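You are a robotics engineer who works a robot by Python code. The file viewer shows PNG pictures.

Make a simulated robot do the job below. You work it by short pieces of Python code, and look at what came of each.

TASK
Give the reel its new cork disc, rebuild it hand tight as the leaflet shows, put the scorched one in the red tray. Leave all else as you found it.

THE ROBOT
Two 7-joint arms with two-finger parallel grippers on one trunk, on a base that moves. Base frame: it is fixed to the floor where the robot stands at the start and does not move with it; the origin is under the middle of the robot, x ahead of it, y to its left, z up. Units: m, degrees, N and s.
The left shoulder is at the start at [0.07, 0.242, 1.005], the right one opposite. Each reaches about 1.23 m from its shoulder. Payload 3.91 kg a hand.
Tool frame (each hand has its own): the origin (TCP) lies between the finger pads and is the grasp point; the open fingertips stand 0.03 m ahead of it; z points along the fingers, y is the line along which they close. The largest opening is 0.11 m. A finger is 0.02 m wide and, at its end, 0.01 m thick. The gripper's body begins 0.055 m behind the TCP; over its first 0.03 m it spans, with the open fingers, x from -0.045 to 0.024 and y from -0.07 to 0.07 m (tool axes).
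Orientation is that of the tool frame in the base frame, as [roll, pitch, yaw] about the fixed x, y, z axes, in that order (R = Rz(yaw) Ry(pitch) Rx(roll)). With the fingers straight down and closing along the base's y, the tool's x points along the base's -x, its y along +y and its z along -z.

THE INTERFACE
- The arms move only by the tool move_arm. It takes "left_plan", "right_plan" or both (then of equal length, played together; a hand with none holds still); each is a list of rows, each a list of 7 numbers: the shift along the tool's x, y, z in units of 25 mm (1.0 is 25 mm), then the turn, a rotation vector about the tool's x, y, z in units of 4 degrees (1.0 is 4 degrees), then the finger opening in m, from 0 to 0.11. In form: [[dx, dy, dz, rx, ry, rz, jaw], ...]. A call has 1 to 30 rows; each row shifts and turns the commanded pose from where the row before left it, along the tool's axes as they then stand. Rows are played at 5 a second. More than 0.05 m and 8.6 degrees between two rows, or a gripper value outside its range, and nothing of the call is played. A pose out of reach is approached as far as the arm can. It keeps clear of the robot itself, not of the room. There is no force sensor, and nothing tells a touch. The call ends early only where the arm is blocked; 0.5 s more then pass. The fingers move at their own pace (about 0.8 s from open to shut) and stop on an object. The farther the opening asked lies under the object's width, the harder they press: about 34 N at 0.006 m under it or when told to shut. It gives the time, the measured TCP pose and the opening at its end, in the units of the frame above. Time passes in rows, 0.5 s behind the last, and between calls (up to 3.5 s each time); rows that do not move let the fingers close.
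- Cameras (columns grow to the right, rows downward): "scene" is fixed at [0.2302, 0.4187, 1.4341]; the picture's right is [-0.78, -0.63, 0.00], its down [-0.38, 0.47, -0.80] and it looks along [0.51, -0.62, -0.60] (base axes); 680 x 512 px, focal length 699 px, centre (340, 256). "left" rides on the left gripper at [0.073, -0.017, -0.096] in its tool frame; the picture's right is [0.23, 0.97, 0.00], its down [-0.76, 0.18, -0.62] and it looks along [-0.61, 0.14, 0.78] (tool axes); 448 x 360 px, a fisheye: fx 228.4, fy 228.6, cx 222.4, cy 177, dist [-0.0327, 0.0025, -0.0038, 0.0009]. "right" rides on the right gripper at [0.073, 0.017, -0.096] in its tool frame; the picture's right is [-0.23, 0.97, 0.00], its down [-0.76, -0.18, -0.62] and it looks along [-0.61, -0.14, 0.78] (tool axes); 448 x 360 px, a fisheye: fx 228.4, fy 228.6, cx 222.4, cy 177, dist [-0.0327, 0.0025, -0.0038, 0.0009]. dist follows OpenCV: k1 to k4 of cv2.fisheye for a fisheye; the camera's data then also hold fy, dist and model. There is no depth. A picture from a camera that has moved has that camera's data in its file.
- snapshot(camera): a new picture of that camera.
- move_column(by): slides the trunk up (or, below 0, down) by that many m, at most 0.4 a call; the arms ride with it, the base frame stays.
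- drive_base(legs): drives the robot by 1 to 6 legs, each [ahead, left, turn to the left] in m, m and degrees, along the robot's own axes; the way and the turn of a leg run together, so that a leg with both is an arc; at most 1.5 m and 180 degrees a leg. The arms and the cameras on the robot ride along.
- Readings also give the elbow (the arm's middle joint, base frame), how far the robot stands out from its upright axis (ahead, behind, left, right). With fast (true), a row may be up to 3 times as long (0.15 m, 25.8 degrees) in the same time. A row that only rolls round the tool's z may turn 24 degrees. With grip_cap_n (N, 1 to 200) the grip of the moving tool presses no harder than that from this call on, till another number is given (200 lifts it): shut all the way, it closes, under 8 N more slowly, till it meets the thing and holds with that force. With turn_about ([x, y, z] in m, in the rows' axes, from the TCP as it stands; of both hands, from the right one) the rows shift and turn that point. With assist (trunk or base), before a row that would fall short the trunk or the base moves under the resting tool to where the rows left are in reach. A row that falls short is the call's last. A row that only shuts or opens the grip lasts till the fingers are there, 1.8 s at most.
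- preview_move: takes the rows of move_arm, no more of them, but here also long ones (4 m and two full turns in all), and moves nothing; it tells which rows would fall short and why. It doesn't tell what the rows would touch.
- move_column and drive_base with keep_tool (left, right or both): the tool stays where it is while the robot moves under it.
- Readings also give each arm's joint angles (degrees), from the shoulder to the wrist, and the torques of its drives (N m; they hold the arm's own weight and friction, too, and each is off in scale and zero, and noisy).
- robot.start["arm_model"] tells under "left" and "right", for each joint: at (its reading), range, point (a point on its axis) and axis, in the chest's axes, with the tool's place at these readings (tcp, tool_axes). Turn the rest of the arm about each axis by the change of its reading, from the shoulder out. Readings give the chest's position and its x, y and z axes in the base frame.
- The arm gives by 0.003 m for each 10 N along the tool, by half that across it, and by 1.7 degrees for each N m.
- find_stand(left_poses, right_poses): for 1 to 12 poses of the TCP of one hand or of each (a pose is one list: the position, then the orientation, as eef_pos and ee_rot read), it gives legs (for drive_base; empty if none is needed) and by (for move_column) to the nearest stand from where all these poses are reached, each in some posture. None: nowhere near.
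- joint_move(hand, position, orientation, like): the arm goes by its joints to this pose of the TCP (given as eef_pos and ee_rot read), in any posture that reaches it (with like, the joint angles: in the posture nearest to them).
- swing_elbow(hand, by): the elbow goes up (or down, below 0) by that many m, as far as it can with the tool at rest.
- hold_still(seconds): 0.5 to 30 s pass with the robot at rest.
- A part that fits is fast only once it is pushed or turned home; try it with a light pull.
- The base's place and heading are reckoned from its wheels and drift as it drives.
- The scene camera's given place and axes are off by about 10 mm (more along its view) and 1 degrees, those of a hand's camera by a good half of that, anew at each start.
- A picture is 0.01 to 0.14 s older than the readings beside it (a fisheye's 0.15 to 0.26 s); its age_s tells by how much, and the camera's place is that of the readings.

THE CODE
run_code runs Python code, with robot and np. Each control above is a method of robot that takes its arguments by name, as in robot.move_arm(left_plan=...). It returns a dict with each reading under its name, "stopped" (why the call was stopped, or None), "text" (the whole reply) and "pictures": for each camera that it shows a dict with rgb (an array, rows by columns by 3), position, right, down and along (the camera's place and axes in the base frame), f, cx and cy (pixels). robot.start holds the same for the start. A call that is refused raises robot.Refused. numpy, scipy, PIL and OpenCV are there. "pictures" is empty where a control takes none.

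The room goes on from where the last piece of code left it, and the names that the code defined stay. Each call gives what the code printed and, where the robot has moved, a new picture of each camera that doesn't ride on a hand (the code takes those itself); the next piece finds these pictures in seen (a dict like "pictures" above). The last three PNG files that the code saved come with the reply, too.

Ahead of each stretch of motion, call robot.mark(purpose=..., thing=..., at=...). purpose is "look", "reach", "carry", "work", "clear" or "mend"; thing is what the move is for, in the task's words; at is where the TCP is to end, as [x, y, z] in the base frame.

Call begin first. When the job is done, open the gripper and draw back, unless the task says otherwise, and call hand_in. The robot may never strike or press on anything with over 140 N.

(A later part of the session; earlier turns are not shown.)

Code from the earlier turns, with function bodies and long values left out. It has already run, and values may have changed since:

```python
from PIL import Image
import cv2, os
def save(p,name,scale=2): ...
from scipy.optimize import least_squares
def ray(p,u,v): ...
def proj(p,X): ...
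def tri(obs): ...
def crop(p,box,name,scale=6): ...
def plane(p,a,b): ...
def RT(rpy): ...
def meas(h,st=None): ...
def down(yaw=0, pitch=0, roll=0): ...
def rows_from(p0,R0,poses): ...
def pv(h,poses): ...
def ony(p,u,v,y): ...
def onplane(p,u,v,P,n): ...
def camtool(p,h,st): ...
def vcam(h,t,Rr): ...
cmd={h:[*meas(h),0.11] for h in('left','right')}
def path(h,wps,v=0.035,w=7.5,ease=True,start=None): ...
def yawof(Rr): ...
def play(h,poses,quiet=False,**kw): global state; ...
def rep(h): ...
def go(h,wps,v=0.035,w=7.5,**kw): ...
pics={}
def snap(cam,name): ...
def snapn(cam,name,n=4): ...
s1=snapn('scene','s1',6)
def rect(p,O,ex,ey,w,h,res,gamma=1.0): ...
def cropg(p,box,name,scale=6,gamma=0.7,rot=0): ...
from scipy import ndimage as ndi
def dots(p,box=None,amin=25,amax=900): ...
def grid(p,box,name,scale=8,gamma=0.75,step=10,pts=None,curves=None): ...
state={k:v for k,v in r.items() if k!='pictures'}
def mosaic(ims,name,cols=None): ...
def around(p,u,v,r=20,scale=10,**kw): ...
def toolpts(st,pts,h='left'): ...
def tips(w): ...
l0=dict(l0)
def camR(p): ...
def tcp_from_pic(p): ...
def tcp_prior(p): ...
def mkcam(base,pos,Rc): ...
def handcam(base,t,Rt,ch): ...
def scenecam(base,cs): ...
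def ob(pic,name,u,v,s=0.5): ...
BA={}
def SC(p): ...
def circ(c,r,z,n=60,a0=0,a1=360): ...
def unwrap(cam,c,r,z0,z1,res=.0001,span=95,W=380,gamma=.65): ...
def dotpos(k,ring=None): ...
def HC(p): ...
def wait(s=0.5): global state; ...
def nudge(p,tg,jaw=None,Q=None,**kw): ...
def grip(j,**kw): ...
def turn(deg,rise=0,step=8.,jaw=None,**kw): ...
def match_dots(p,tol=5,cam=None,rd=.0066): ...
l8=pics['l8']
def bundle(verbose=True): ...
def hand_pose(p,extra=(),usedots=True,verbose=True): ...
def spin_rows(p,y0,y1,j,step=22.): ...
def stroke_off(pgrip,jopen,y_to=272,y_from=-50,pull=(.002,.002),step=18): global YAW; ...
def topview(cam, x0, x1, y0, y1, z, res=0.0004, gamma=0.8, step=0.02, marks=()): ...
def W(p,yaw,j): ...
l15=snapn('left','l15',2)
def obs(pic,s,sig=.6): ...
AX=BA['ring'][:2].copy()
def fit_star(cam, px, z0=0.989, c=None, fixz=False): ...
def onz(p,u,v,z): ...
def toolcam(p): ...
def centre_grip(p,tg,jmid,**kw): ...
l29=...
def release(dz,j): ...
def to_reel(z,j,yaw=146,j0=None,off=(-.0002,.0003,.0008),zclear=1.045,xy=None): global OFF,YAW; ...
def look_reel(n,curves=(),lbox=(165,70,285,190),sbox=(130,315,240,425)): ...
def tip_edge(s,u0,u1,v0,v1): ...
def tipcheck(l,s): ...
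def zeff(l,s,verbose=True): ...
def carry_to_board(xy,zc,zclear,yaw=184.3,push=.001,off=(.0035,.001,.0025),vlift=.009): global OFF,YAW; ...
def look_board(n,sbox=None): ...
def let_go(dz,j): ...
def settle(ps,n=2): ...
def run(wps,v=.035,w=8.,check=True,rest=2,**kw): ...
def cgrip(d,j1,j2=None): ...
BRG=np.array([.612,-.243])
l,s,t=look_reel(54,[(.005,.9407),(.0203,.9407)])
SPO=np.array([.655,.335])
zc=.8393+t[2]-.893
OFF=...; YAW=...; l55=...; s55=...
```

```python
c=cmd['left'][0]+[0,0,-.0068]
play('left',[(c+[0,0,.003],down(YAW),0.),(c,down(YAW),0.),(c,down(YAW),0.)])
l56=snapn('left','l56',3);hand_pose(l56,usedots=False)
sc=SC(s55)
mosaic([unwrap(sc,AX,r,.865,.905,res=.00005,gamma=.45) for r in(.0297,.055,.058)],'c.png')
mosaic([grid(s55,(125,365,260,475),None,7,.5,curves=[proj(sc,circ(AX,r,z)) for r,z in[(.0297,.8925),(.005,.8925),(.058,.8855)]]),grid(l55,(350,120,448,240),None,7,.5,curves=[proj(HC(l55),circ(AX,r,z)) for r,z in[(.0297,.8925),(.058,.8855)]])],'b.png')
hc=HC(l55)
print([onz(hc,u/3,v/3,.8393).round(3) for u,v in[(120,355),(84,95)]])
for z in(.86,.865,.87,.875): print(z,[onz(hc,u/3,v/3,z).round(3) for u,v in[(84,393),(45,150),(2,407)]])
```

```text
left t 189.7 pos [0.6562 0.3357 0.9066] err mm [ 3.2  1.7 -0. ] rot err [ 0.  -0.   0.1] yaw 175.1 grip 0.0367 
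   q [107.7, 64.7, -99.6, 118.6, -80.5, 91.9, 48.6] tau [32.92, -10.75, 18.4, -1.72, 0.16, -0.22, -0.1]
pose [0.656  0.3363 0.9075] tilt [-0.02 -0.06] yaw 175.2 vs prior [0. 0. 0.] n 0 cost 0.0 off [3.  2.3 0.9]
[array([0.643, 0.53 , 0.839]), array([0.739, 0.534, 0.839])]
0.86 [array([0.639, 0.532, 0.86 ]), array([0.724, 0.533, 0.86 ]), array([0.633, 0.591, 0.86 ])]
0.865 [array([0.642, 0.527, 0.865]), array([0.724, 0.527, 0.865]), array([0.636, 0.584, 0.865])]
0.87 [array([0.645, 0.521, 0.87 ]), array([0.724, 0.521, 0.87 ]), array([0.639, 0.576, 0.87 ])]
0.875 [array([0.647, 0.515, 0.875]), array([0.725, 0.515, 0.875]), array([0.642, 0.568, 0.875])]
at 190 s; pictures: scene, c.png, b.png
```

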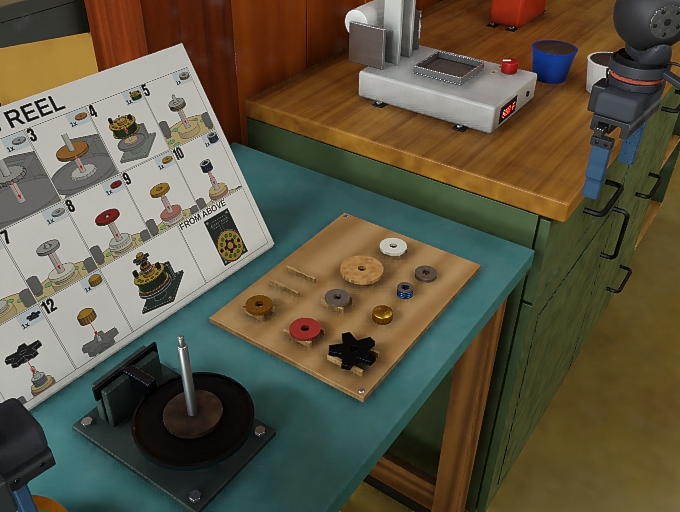

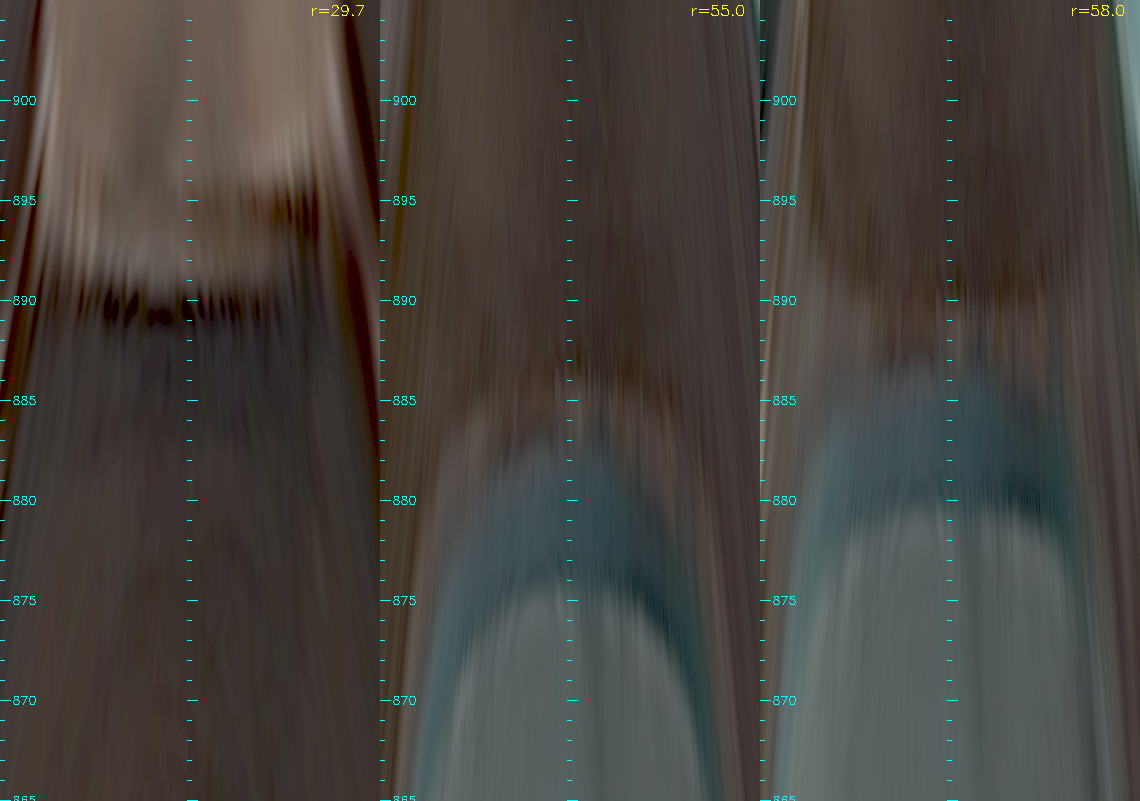

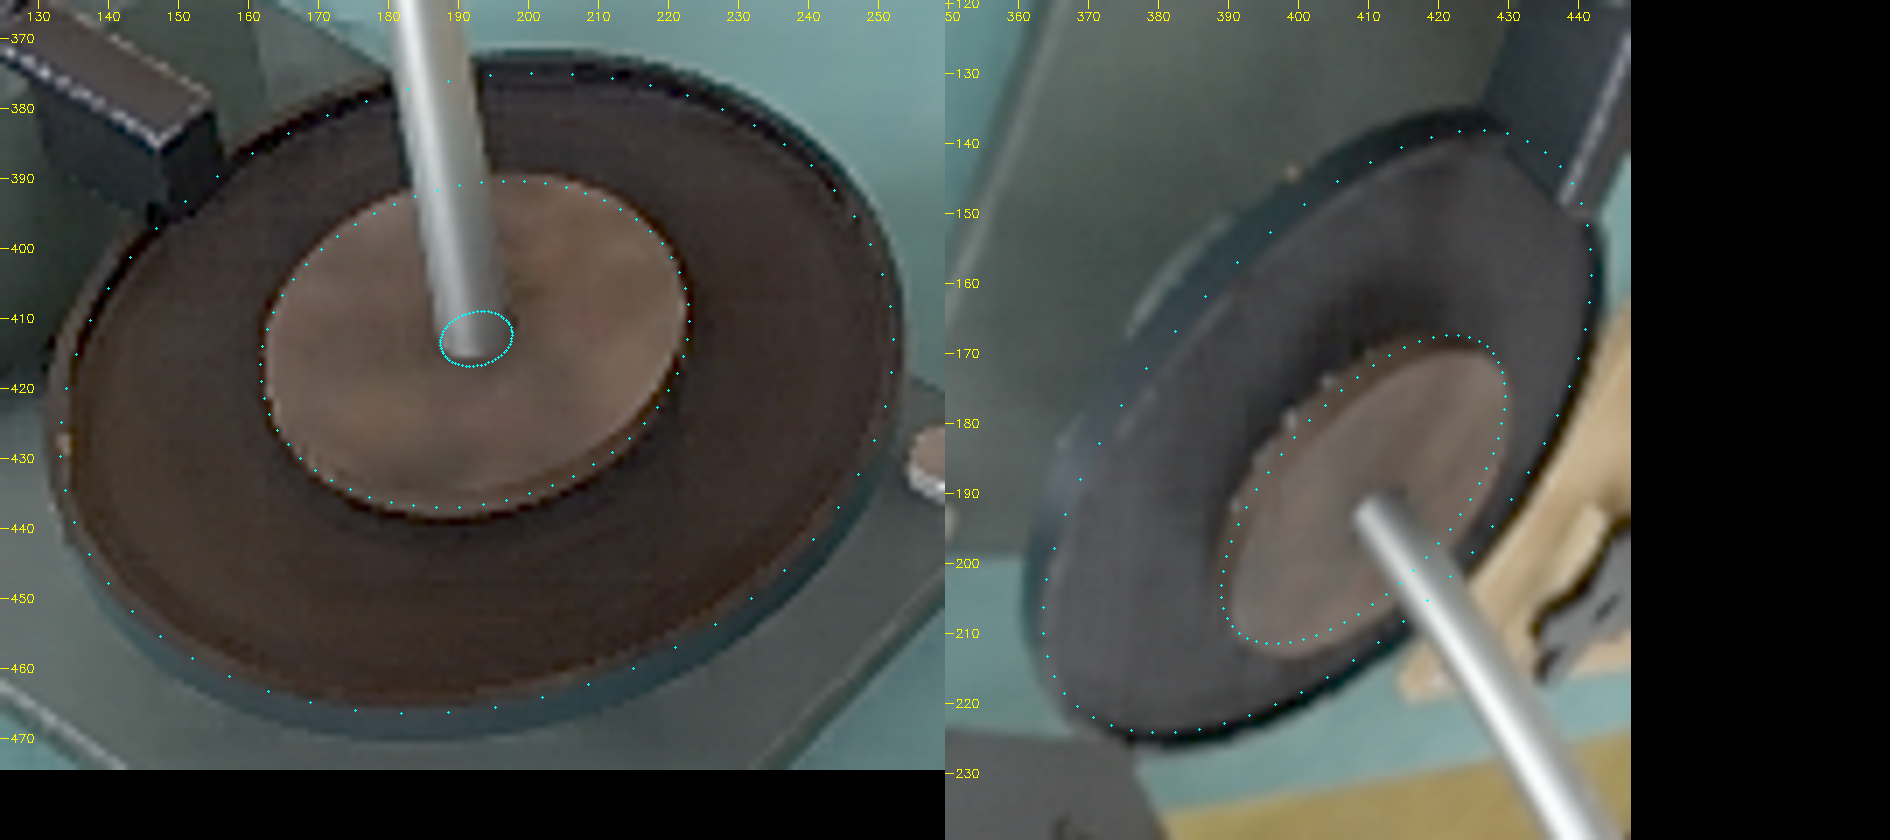

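```python
def sample(cam,X):
    uv=proj(cam,X).astype(np.float32);a=cam.get('f32',cam['rgb']).astype(np.float32)
    return cv2.remap(a,uv[...,0],uv[...,1],cv2.INTER_CUBIC)
def fit_circle(cam,c,r,z,win=.002,angs=None,fixr=False,chan=None,it=3,thr=3):
    angs=np.radians(np.arange(0,360,5.) if angs is None else np.array(angs,float));c=np.array(c,float)
    for k in range(it):
        rs=r+np.linspace(-win,win,41);D=np.c_[np.cos(angs),np.sin(angs)]
        X=np.concatenate([c+rs[None,:,None]*D[:,None,:],np.full((len(angs),41,1),z)],-1);I=sample(cam,X)
        G=ndi.gaussian_filter1d(I,2.,axis=1,order=1,mode='nearest')
        g=np.linalg.norm(G,axis=-1) if chan is None else G@np.array(chan,float)
        i=g[:,2:-2].argmax(1)+2;n=np.arange(len(angs));a,b,d=g[n,i-1],g[n,i],g[n,i+1];sub=np.clip((a-d)/(2*(a-2*b+d)-1e-9),-.5,.5)
        rr=rs[i]+sub*(rs[1]-rs[0]);P=c+rr[:,None]*D;ok=(b>np.percentile(b,80)/thr)&(i>2)&(i<38)
        f=lambda x:(np.hypot(*(P[ok]-x[:2]).T)-(r if fixr else x[2]))*1e3
        s=least_squares(f,[*c,r],loss='cauchy',f_scale=.15,x_scale=1e-3);c=s.x[:2];r=r if fixr else s.x[2]
        win=max(win*.7,.0012)
    return c,r,int(ok.sum()),float(np.median(np.abs(s.fun)))
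print('old cork top, far edge',fit_circle(SC(s55),AX,.0295,.8945,angs=np.r_[-120:-50:3,-20:55:3]))
print('new cork',fit_circle(HC(l15),BA['pts']['cork'][:2],.0297,.8609),fit_circle(HC(l29),BA['pts']['cork'][:2],.0052,.8609))
GT=np.array([-.0057,0,.0279]);CY=184.3;QC=down(CY,-30)
def WG(g,Q,j): return (np.array(g,float)-Q.apply(GT)-OFF,Q,j)
release(-.001,.052);l57=snapn('left','l57',2)
OFF=np.array([.0025,.001,0.]);c=cmd['left'][0]
wps=[(c+[0,0,.035],down(175),.054),WG([.652,.29,1.0],down(178,-12),.062),WG([.641,.20,1.03],down(182,-25),.072),WG([.637,.155,1.025],QC,.076),WG([*AX,1.005],QC,.076),WG([*AX,.93],QC,.076),WG([*AX,.897],QC,.076)]
robot.mark(purpose='reach',thing='scorched cork disc',at=list(np.r_[AX,.892]-QC.apply(GT)))
run(wps,v=[.018,.035,.035,.025,.02,.02,.012]);YAW=CY
l58=snapn('left','l58',3);s58=snapn('scene','s58',3);t,Rt=hand_pose(l58,usedots=False);print('G',t+Rt.apply(GT),state['left_elbow'])
mosaic([grid(l58,(130,30,320,220),None,4,.55,curves=[proj(HC(l58),circ(AX,r,z)) for r,z in[(.0295,.8945),(.003,.995),(.0048,.8945)]]),grid(s58,(120,320,270,470),None,5,.55,pts=proj(SC(s58),t+Rt.apply(tips(state['left_grip_width']))))],'b.png')
```

```text
old cork top, far edge (array([0.63704666, 0.14253309]), np.float64(0.0290234358103913), 48, 0.07737416249407013)
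new cork (array([ 0.67794677, -0.18571591]), np.float64(0.028785770227654012), 65, 0.11152928665802975) (array([ 0.67832615, -0.18673642]), np.float64(0.004965922760561131), 72, 0.13680007885555473)
left t 190.6 pos [0.6552 0.3353 0.9065] err mm [2.2 1.3 0.9] rot err [ 0.1  -0.01  0.1 ] yaw 175.1 grip 0.0516 
   q [107.6, 64.7, -99.6, 118.7, -80.6, 91.8, 48.7] tau [32.41, -10.22, 17.87, -0.68, 0.48, -0.18, -0.07]
left t 194.9 pos [0.6286 0.1451 0.9262] err mm [3.3 3.9 2.2] rot err [-0.09 -0.01 -0.15] yaw -175.8 grip 0.0756 
   q [109.5, 49.4, -99.7, 133.9, -107.7, 84.2, 90.0] tau [35.91, -7.44, 17.07, -2.28, 0.0, -0.03, -0.11]
pose [0.6288 0.1447 0.9253] tilt [28.55  2.01] yaw -175.7 vs prior [0. 0. 0.] n 0 cost 0.0 off [3.5 3.5 1.3]
G [0.63777699 0.14531713 0.89829818] [0.4309, 0.6305, 1.1287]
at 195 s; pictures: scene, b.png
```

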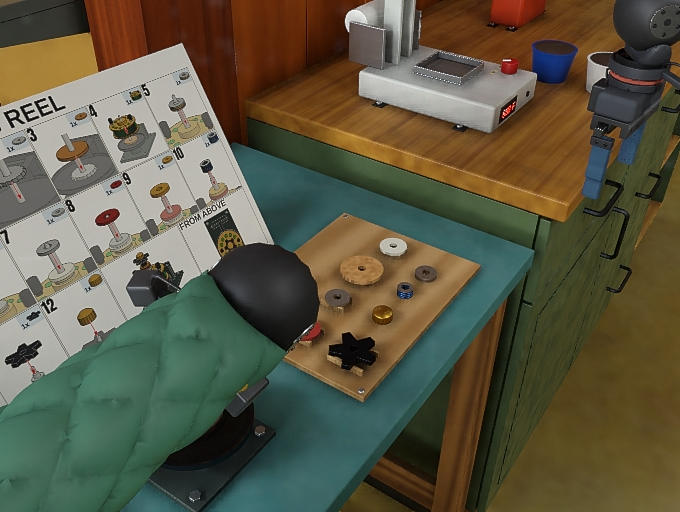

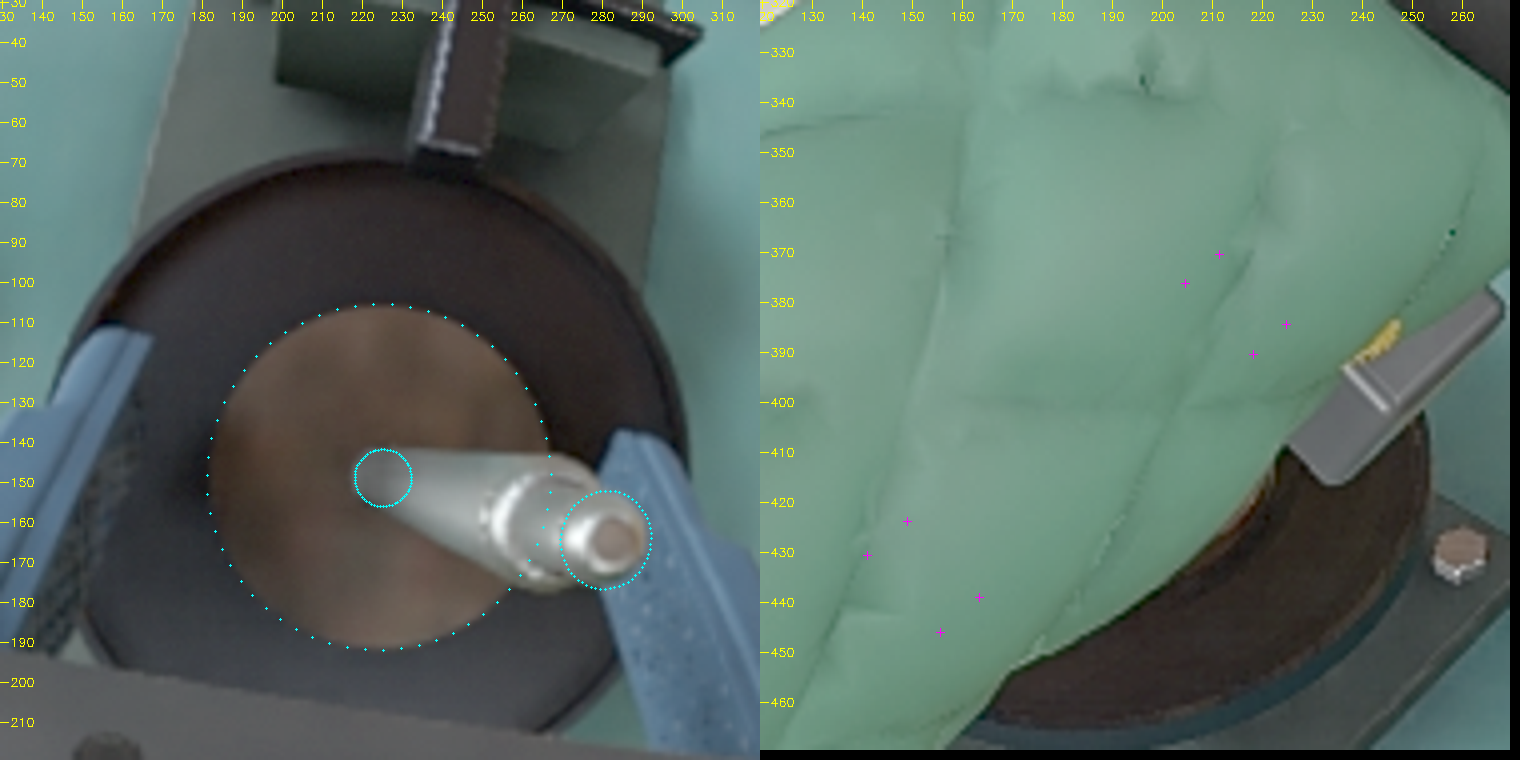

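```python
print(fit_circle(HC(l58),AX,.029,.8945,angs=np.r_[-40:200:4]))
g=t+Rt.apply(GT)
c=cmd['left'][0]+(np.r_[AX,.8922]-g)
play('left',[(c+[0,0,.003],QC,.072),(c,QC,.068),(c,QC,.066),(c,QC,0.)],grip_cap_n=20)
l59=snapn('left','l59',3);t,Rt=hand_pose(l59,usedots=False);print('G',t+Rt.apply(GT))
print(fit_circle(HC(l59),AX,.029,.8945,angs=np.r_[-40:60:4,130:200:4]))
grid(l59,(130,30,320,220),'b.png',6,.55,curves=[proj(HC(l59),circ(AX,r,z)) for r,z in[(.029,.8945),(.003,.995),(.0048,.8945)]]);
```

```text
(array([0.63699327, 0.14271295]), np.float64(0.02903424182631544), 38, 0.09721990063208882)
left t 196.7 pos [0.6287 0.1411 0.9181] err mm [4.4 2.3 0.2] rot err [0.09 0.01 0.05] yaw -175.7 grip 0.0527 
   q [108.9, 48.9, -99.8, 134.1, -108.4, 84.4, 90.8] tau [35.63, -9.16, 17.01, -1.7, 0.13, -0.61, 0.02]
pose [0.6281 0.1416 0.9182] tilt [28.52  2.22] yaw -175.7 vs prior [0. 0. 0.] n 0 cost 0.0 off [3.7 2.8 0.3]
G [0.63702352 0.14229409 0.89117347]
(array([0.63718227, 0.14220935]), np.float64(0.02898240318416266), 30, 0.07850496921290098)
at 197 s; pictures: scene, b.png
```

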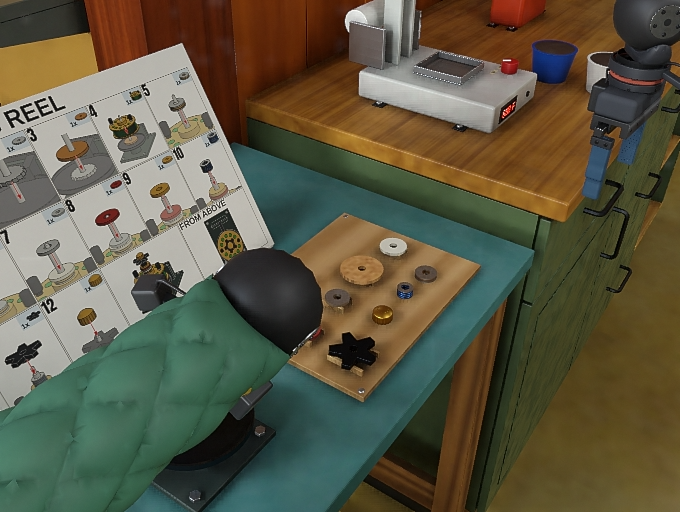

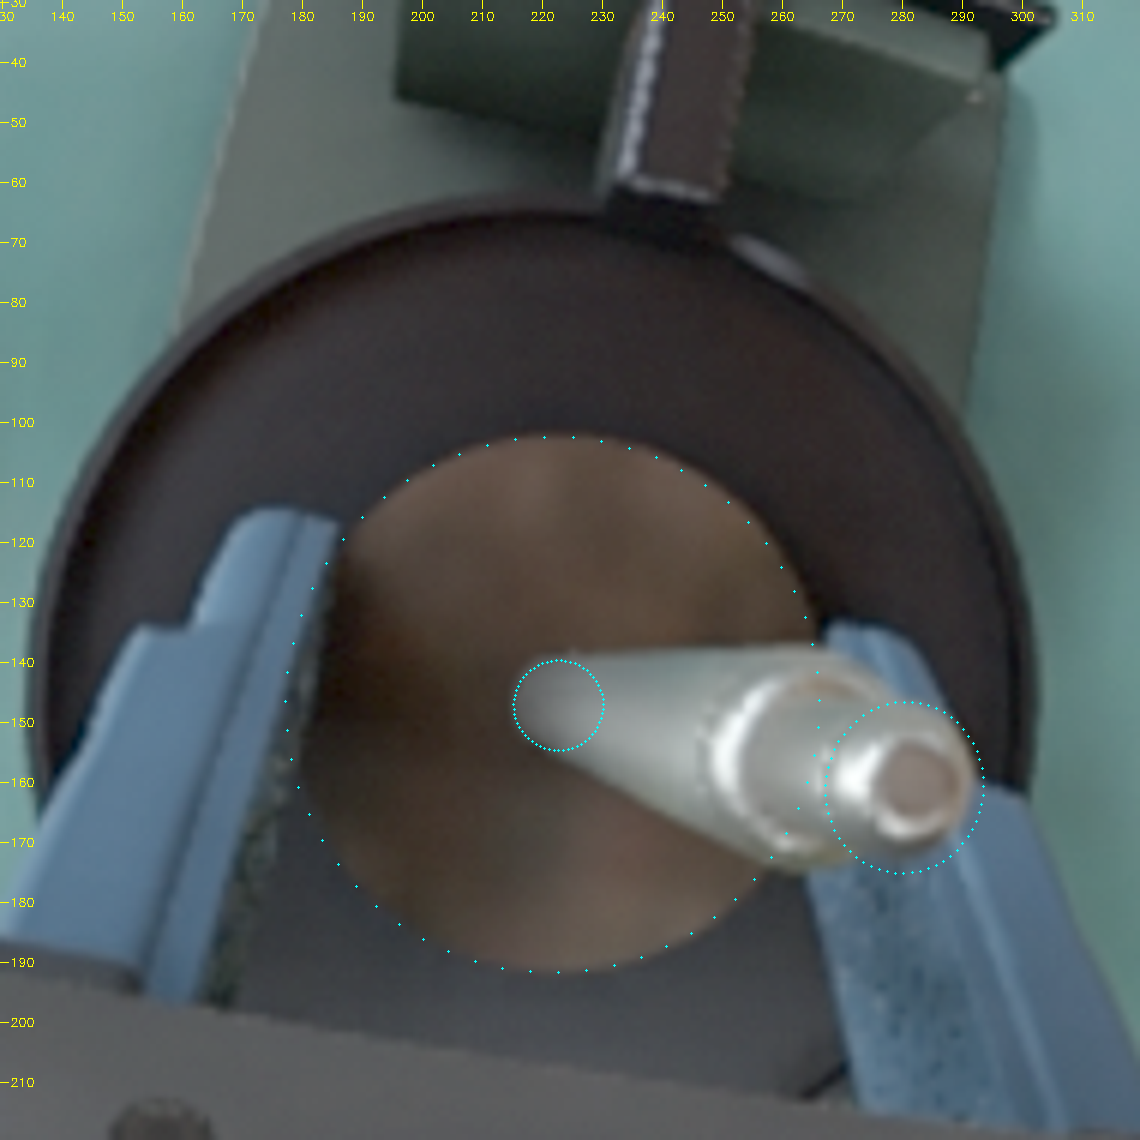

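```python
TRAY=np.array([.69,.59])
robot.mark(purpose='carry',thing='scorched cork disc',at=[TRAY[0]-.009,TRAY[1],.873])
def inhand(p,Q): # camera in a level frame whose origin is the TCP, for the commanded tool orientation Q
    return handcam(p,np.zeros(3),Q,BA['ch'])
c=cmd['left'][0]
run([(c+[0,0,.122],QC,0.)],v=.013,rest=1)
l60=snapn('left','l60',3);s60=snapn('scene','s60',3);t,Rt=hand_pose(l60,usedots=False);print('G',t+Rt.apply(GT))
G0=QC.apply(GT)
for p in(l59,l60): print(fit_circle(inhand(p,QC),G0[:2],.029,G0[2]+.0033,angs=np.r_[-40:60:4,130:230:4]),G0)
mosaic([grid(l60,(130,30,320,220),None,4,.55),grid(s60,(120,280,290,480),None,4,.55)],'b.png')
```

```text
left t 199.2 pos [0.6263 0.1412 1.041 ] err mm [2.  2.4 1.1] rot err [-0. -0.  0.] yaw -175.7 grip 0.0527 
   q [117.2, 48.4, -93.2, 129.7, -95.3, 89.1, 85.3] tau [34.45, -9.94, 16.34, -5.3, -0.09, -0.03, -0.15]
pose [0.6263 0.1409 1.0406] tilt [28.55  2.18] yaw -175.6 vs prior [0. 0. 0.] n 0 cost 0.0 off [2.  2.1 0.7]
G [0.63525359 0.14158521 1.01361895]
(array([0.00915948, 0.00058234]), np.float64(0.028987175896148677), 37, 0.06343074286266348) [ 0.00898828  0.00067583 -0.02701211]
(array([0.00909   , 0.00062435]), np.float64(0.02901973939288282), 42, 0.0961379719643593) [ 0.00898828  0.00067583 -0.02701211]
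at 199 s; pictures: scene, b.png
```

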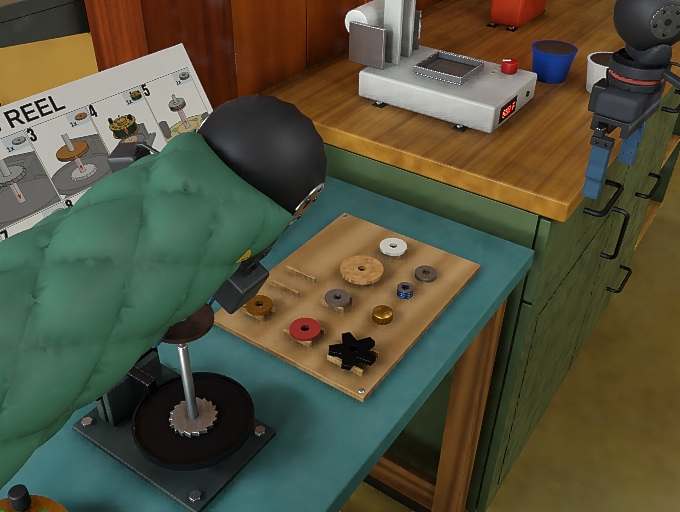

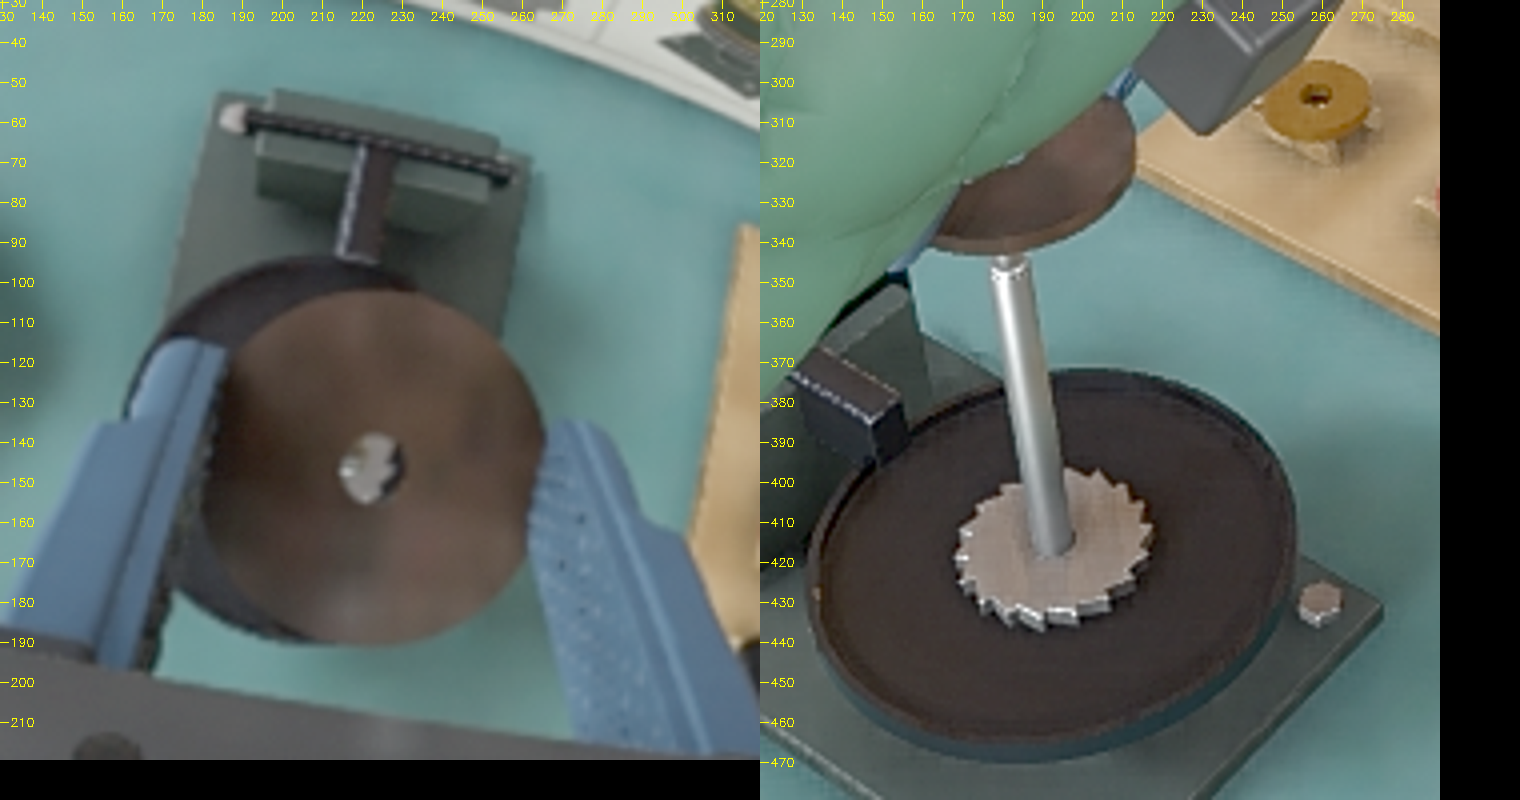

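```python
ims=[]
for n in('l7','l8','l55','l0','l1','l60'):
    a=(255*(pics[n]['rgb']/255.)**.8).astype(np.uint8);ims.append(np.array(Image.fromarray(a).resize((627,504),Image.BICUBIC)))
mosaic(ims,'a.png',3)
for n,u,v in[('l8',10,200),('l8',32,207),('l55',8,205),('l55',24,219)]:
    o,d=ray(HC(pics[n]),u,v);print(n,o.round(2),d.round(2),onz(HC(pics[n]),u,v,.839).round(2),onz(HC(pics[n]),u,v,0).round(2))
```

```text
l8 [0.71 0.14 1.12] [-0.32  0.86 -0.4 ] [0.48 0.75 0.84] [-0.2   2.56  0.  ]
l8 [0.71 0.14 1.12] [-0.4   0.8  -0.44] [0.45 0.66 0.84] [-0.32  2.19  0.  ]
l55 [0.73 0.35 1.02] [-0.54  0.75 -0.38] [0.48 0.7  0.84] [-0.71  2.37  0.  ]
l55 [0.73 0.35 1.02] [-0.61  0.7  -0.38] [0.45 0.67 0.84] [-0.88  2.19  0.  ]
at 199 s; pictures: a.png
```

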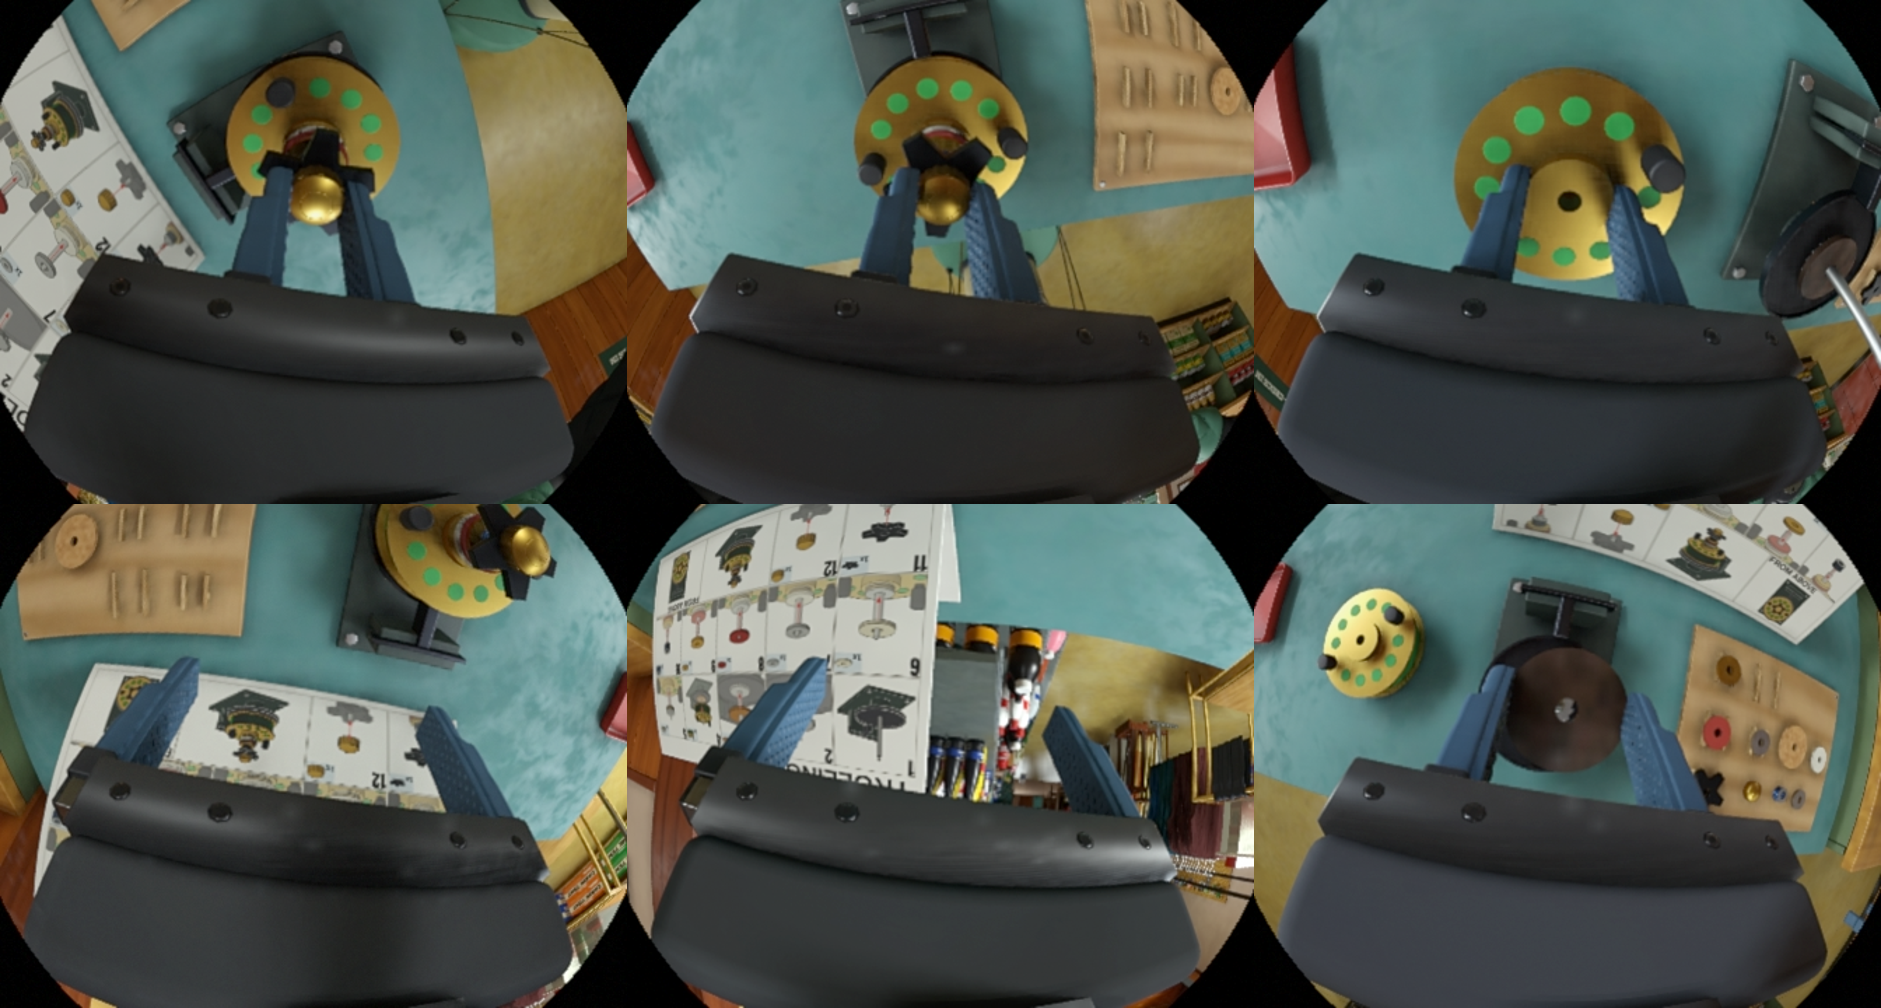

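```python
wl=[onz(HC(pics['l7']),u,v,0).round(2) for u,v in[(379,225),(440,191)]];print(wl)
if min(w[1] for w in wl)>1.05:
    OFF=np.array([.0028,.0025,.0007])
    run([WG([.645,.25,1.015],QC,0.),WG([.675,.50,.97],QC,0.),WG([.688,.58,.93],QC,0.),WG([*TRAY,.905],QC,0.)],v=[.035,.04,.03,.02])
    l61=snapn('left','l61',3);s61=snapn('scene','s61',5);t,Rt=hand_pose(l61,usedots=False);print('G',t+Rt.apply(GT),state['left_elbow'])
    grid(l61,(60,0,400,260),'a.png',4,.8,step=20);
```

```text
[array([-0.33,  2.06,  0.  ]), array([-1.25,  1.97,  0.  ])]
left t 203.3 pos [0.6801 0.5886 0.9302] err mm [ 1.9  1.8 -1.1] rot err [-0.11  0.29  0.05] yaw -175.6 grip 0.0527 
   q [105.2, 87.6, -95.1, 115.4, -101.3, 73.3, 33.5] tau [20.18, -12.97, 20.06, 0.53, 0.2, -0.4, -0.03]
pose [0.6801 0.5888 0.9302] tilt [28.41  2.11] yaw -175.6 vs prior [0. 0. 0.] n 0 cost 0.0 off [ 1.9  1.9 -1.1]
G [0.68897134 0.58942314 0.90315242] [0.127, 0.7812, 1.0183]
at 203 s; pictures: scene, a.png
```

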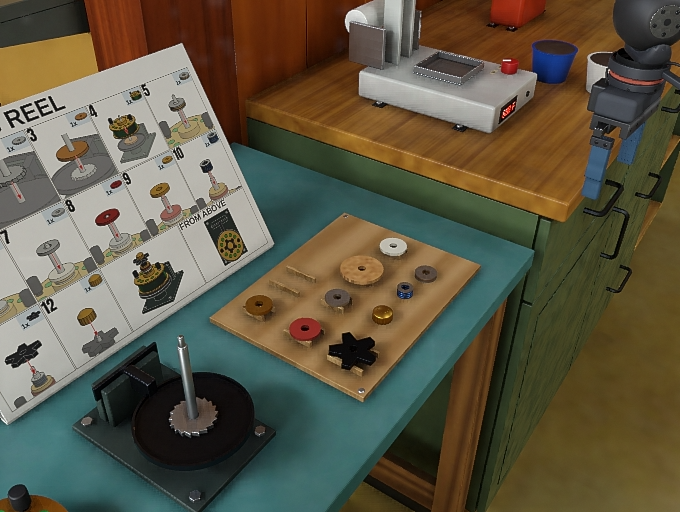

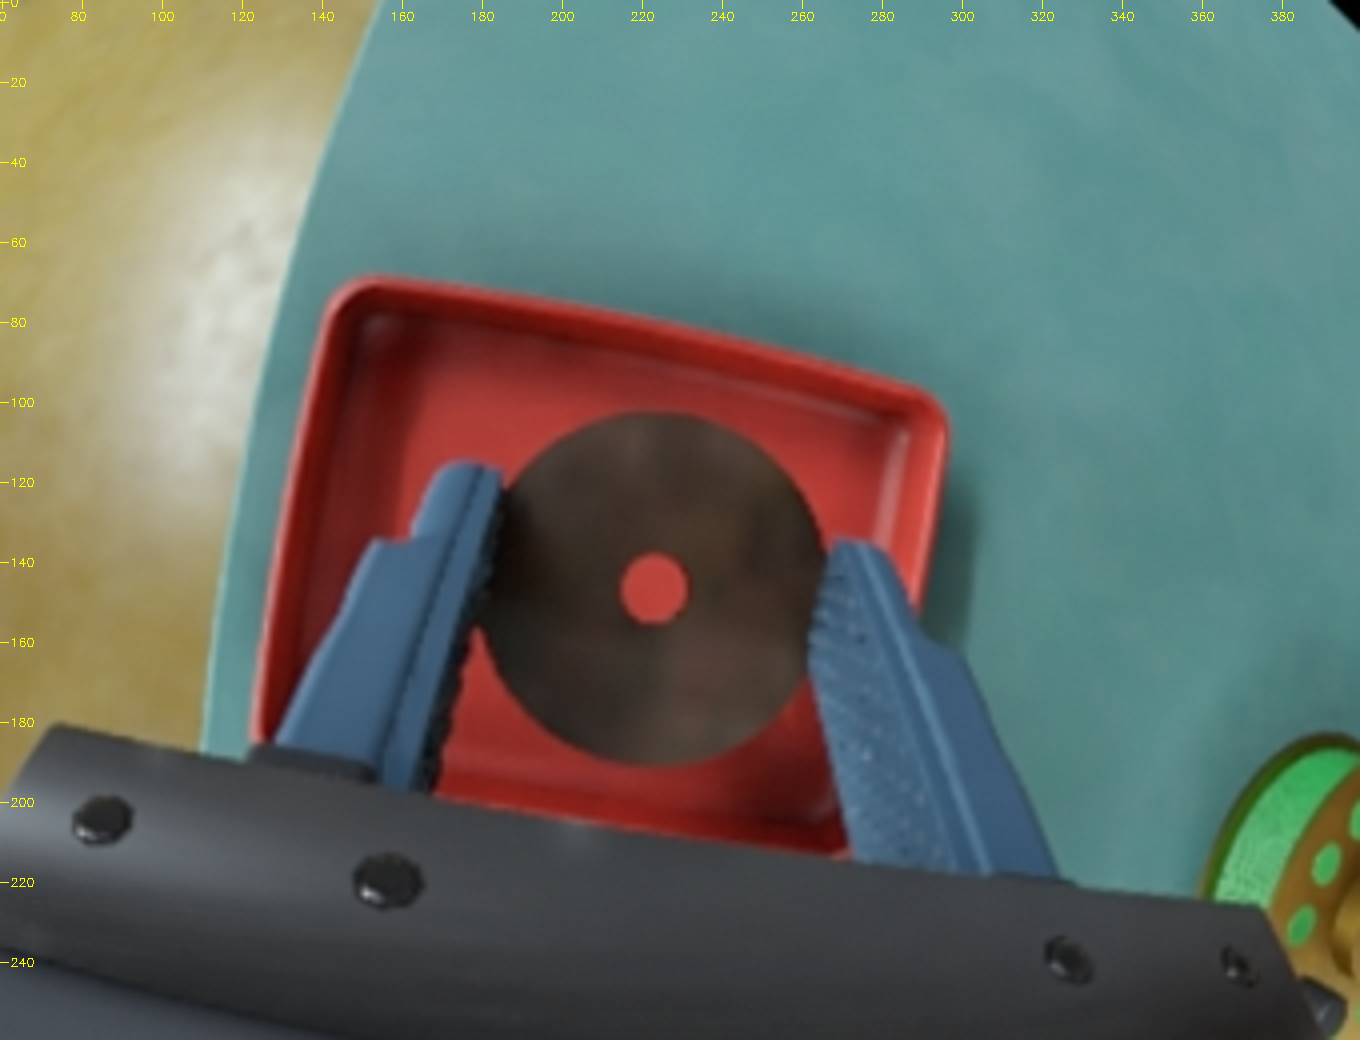

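```python
hc=HC(l61)
rim=np.array([onz(hc,u,v,.866) for u,v in[(144,66),(299,98),(121,190)]]);print(rim.round(3))
cen=(rim[1]+rim[2])[:2]/2;print(cen)
print('rim z from two views',tri([(hc,295,103),(HC(l55),45/3,140/3)]))
g=t+Rt.apply(GT);c=cmd['left'][0]+np.r_[cen+[.003,0]-g[:2],.8472-g[2]]
run([(c+[0,0,.03],QC,0.),(c,QC,0.)],v=[.015,.01],rest=1)
l62=snapn('left','l62',2);t,Rt=hand_pose(l62,usedots=False);print('G',t+Rt.apply(GT))
grid(l62,(60,0,400,260),'a.png',4,.8,step=20);
```

```text
[[0.74  0.668 0.866]
 [0.751 0.531 0.866]
 [0.633 0.66  0.866]]
[0.69175919 0.59541017]
rim z from two views (array([0.7361, 0.5316, 0.8641]), [0.0089, 0.0089])
left t 205.0 pos [0.6829 0.5925 0.8758] err mm [-1.1 -0.3  0.4] rot err [-0.11  0.29  0.05] yaw -175.6 grip 0.0527 
   q [100.7, 88.0, -96.7, 115.3, -104.5, 67.9, 34.5] tau [20.04, -10.04, 19.86, 1.01, 0.25, -0.55, -0.08]
pose [0.6841 0.5927 0.8754] tilt [28.39  2.09] yaw -175.6 vs prior [0. 0. 0.] n 0 cost 0.0 off [ 0.1 -0.1  0. ]
G [0.69297978 0.59334177 0.84836359]
at 205 s; pictures: scene, a.png
```

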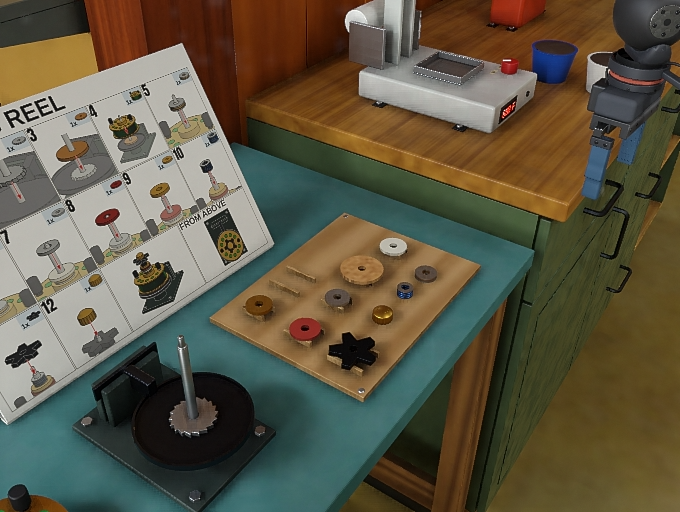

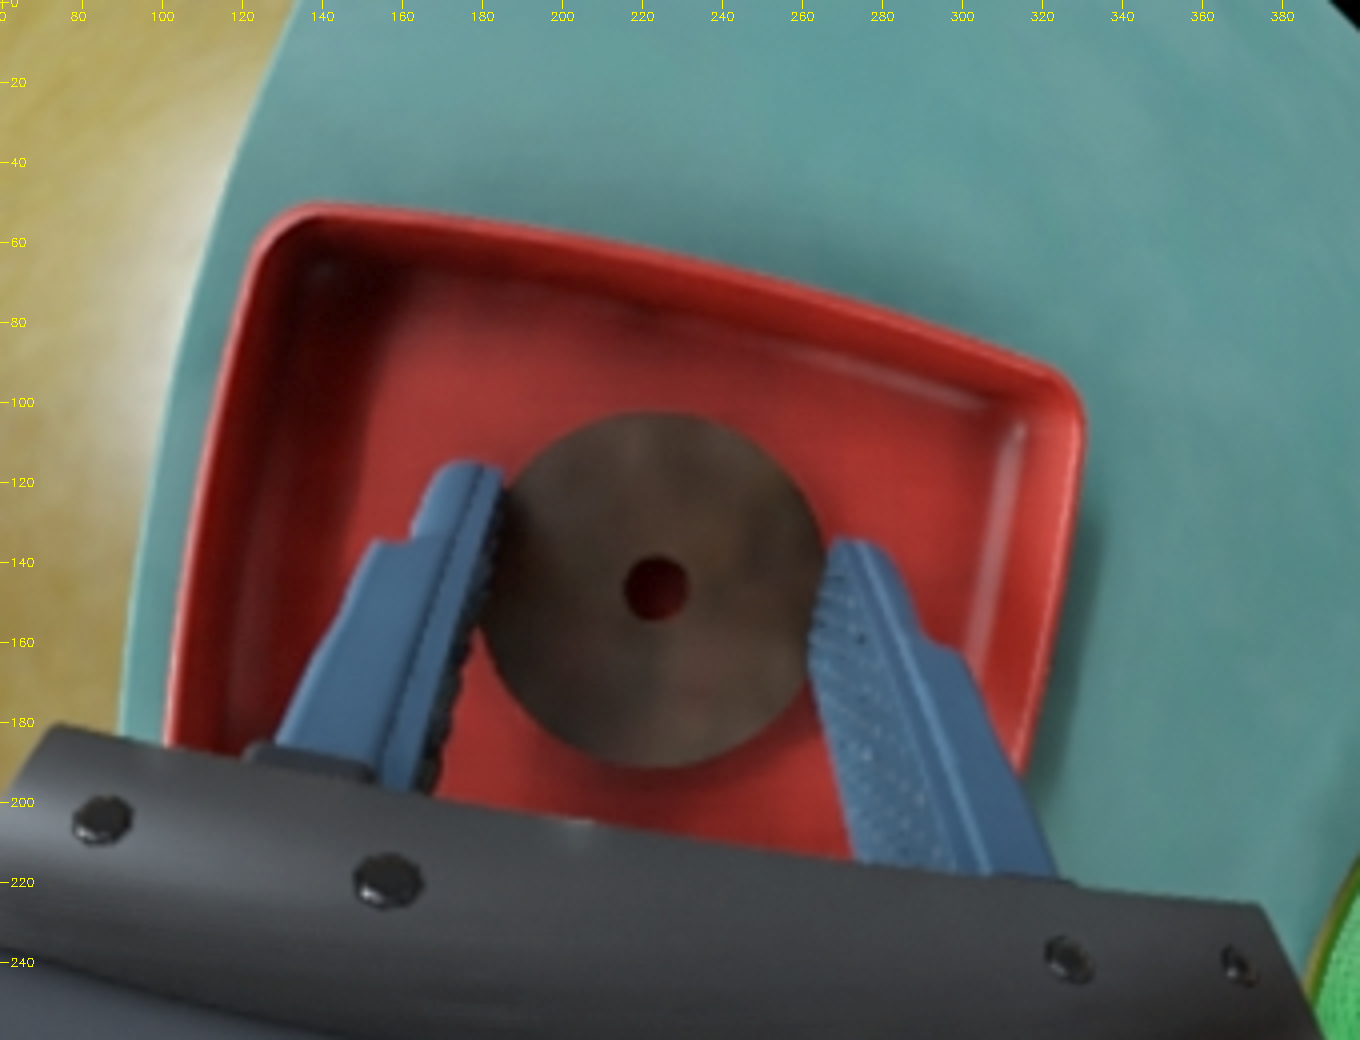

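```python
c=cmd['left'][0]+[0,0,-.002]
play('left',[(c,QC,0.),(c,QC,0.),(c,QC,.069)])
l63=snapn('left','l63',2);hand_pose(l63,usedots=False,verbose=False)
NC=np.array([.6781,-.1862])
robot.mark(purpose='reach',thing='new cork disc',at=list(np.r_[NC,.8578]-QC.apply(GT)))
OFF=np.array([.002,.0015,.0005])
run([(c+[0,0,.04],QC,.069),WG([.69,.54,.95],QC,.069),WG([.68,.30,1.03],QC,.069),WG([.675,.10,1.035],QC,.069)],v=[.02,.035,.045,.045],rest=0)
print(state['left_elbow'])
l64=snapn('left','l64',1)
mosaic([grid(l63,(100,30,340,220),None,3,.8,step=20),grid(l64,(0,0,448,240),None,2,.8,step=20)],'a.png')
if state['left_elbow'][2]>1.13:
    run([WG([.677,-.08,1.0],QC,.069),WG([.678,-.175,.93],QC,.069),WG([*NC,.90],QC,.069),WG([*NC,.873],QC,.069)],v=[.045,.035,.025,.014])
    l65=snapn('left','l65',3);t,Rt=hand_pose(l65,usedots=False);print('G',t+Rt.apply(GT),state['left_elbow'])
    cc=fit_circle(HC(l65),NC,.029,.8605,win=.004,angs=np.r_[-60:70:4,120:240:4]);print(cc,fit_circle(HC(l65),cc[0],.005,.8605))
    grid(l65,(100,30,340,220),'b.png',5,.8,step=20,curves=[proj(HC(l65),circ(cc[0],cc[1],.8605))]);
```

```text
left t 205.9 pos [0.6828 0.5923 0.8755] err mm [-1.2 -0.5  2.1] rot err [-0. -0.  0.] yaw -175.7 grip 0.0683 
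   q [100.6, 88.0, -96.7, 115.3, -104.6, 67.8, 34.5] tau [17.94, -8.95, 17.08, 1.37, 0.47, -0.05, -0.04]
left t 210.3 pos [0.6671 0.0995 1.0594] err mm [ 3.1  1.7 -2.1] rot err [0.08 0.11 0.05] yaw -175.7 grip 0.0688 
   q [112.3, 42.5, -87.9, 123.0, -96.9, 92.5, 84.2] tau [38.25, -8.19, 17.58, -4.93, -0.04, -0.06, -0.07]
[0.4608, 0.5799, 1.1706]
left t 213.1 pos [ 0.6716 -0.1862  0.9004] err mm [4.5 2.2 0.9] rot err [ 0.08  0.11 -0.15] yaw -175.9 grip 0.0688 
   q [103.4, 10.8, -96.1, 109.3, -108.4, 89.0, 103.7] tau [45.44, 0.73, 20.0, -1.69, 0.03, 0.03, -0.11]
pose [ 0.671  -0.1858  0.8995] tilt [28.51  2.19] yaw -175.8 vs prior [0. 0. 0.] n 0 cost 0.0 off [ 3.9  2.5 -0. ]
G [ 0.67998877 -0.18512499  0.87245106] [0.5957, 0.3074, 1.1281]
(array([ 0.67839835, -0.1858541 ]), np.float64(0.028903653414924853), 45, 0.09354333567034717) (array([ 0.67827015, -0.18567811]), np.float64(0.00511624998645546), 72, 0.11417307315054374)
at 213 s; pictures: scene, a.png, b.png
```

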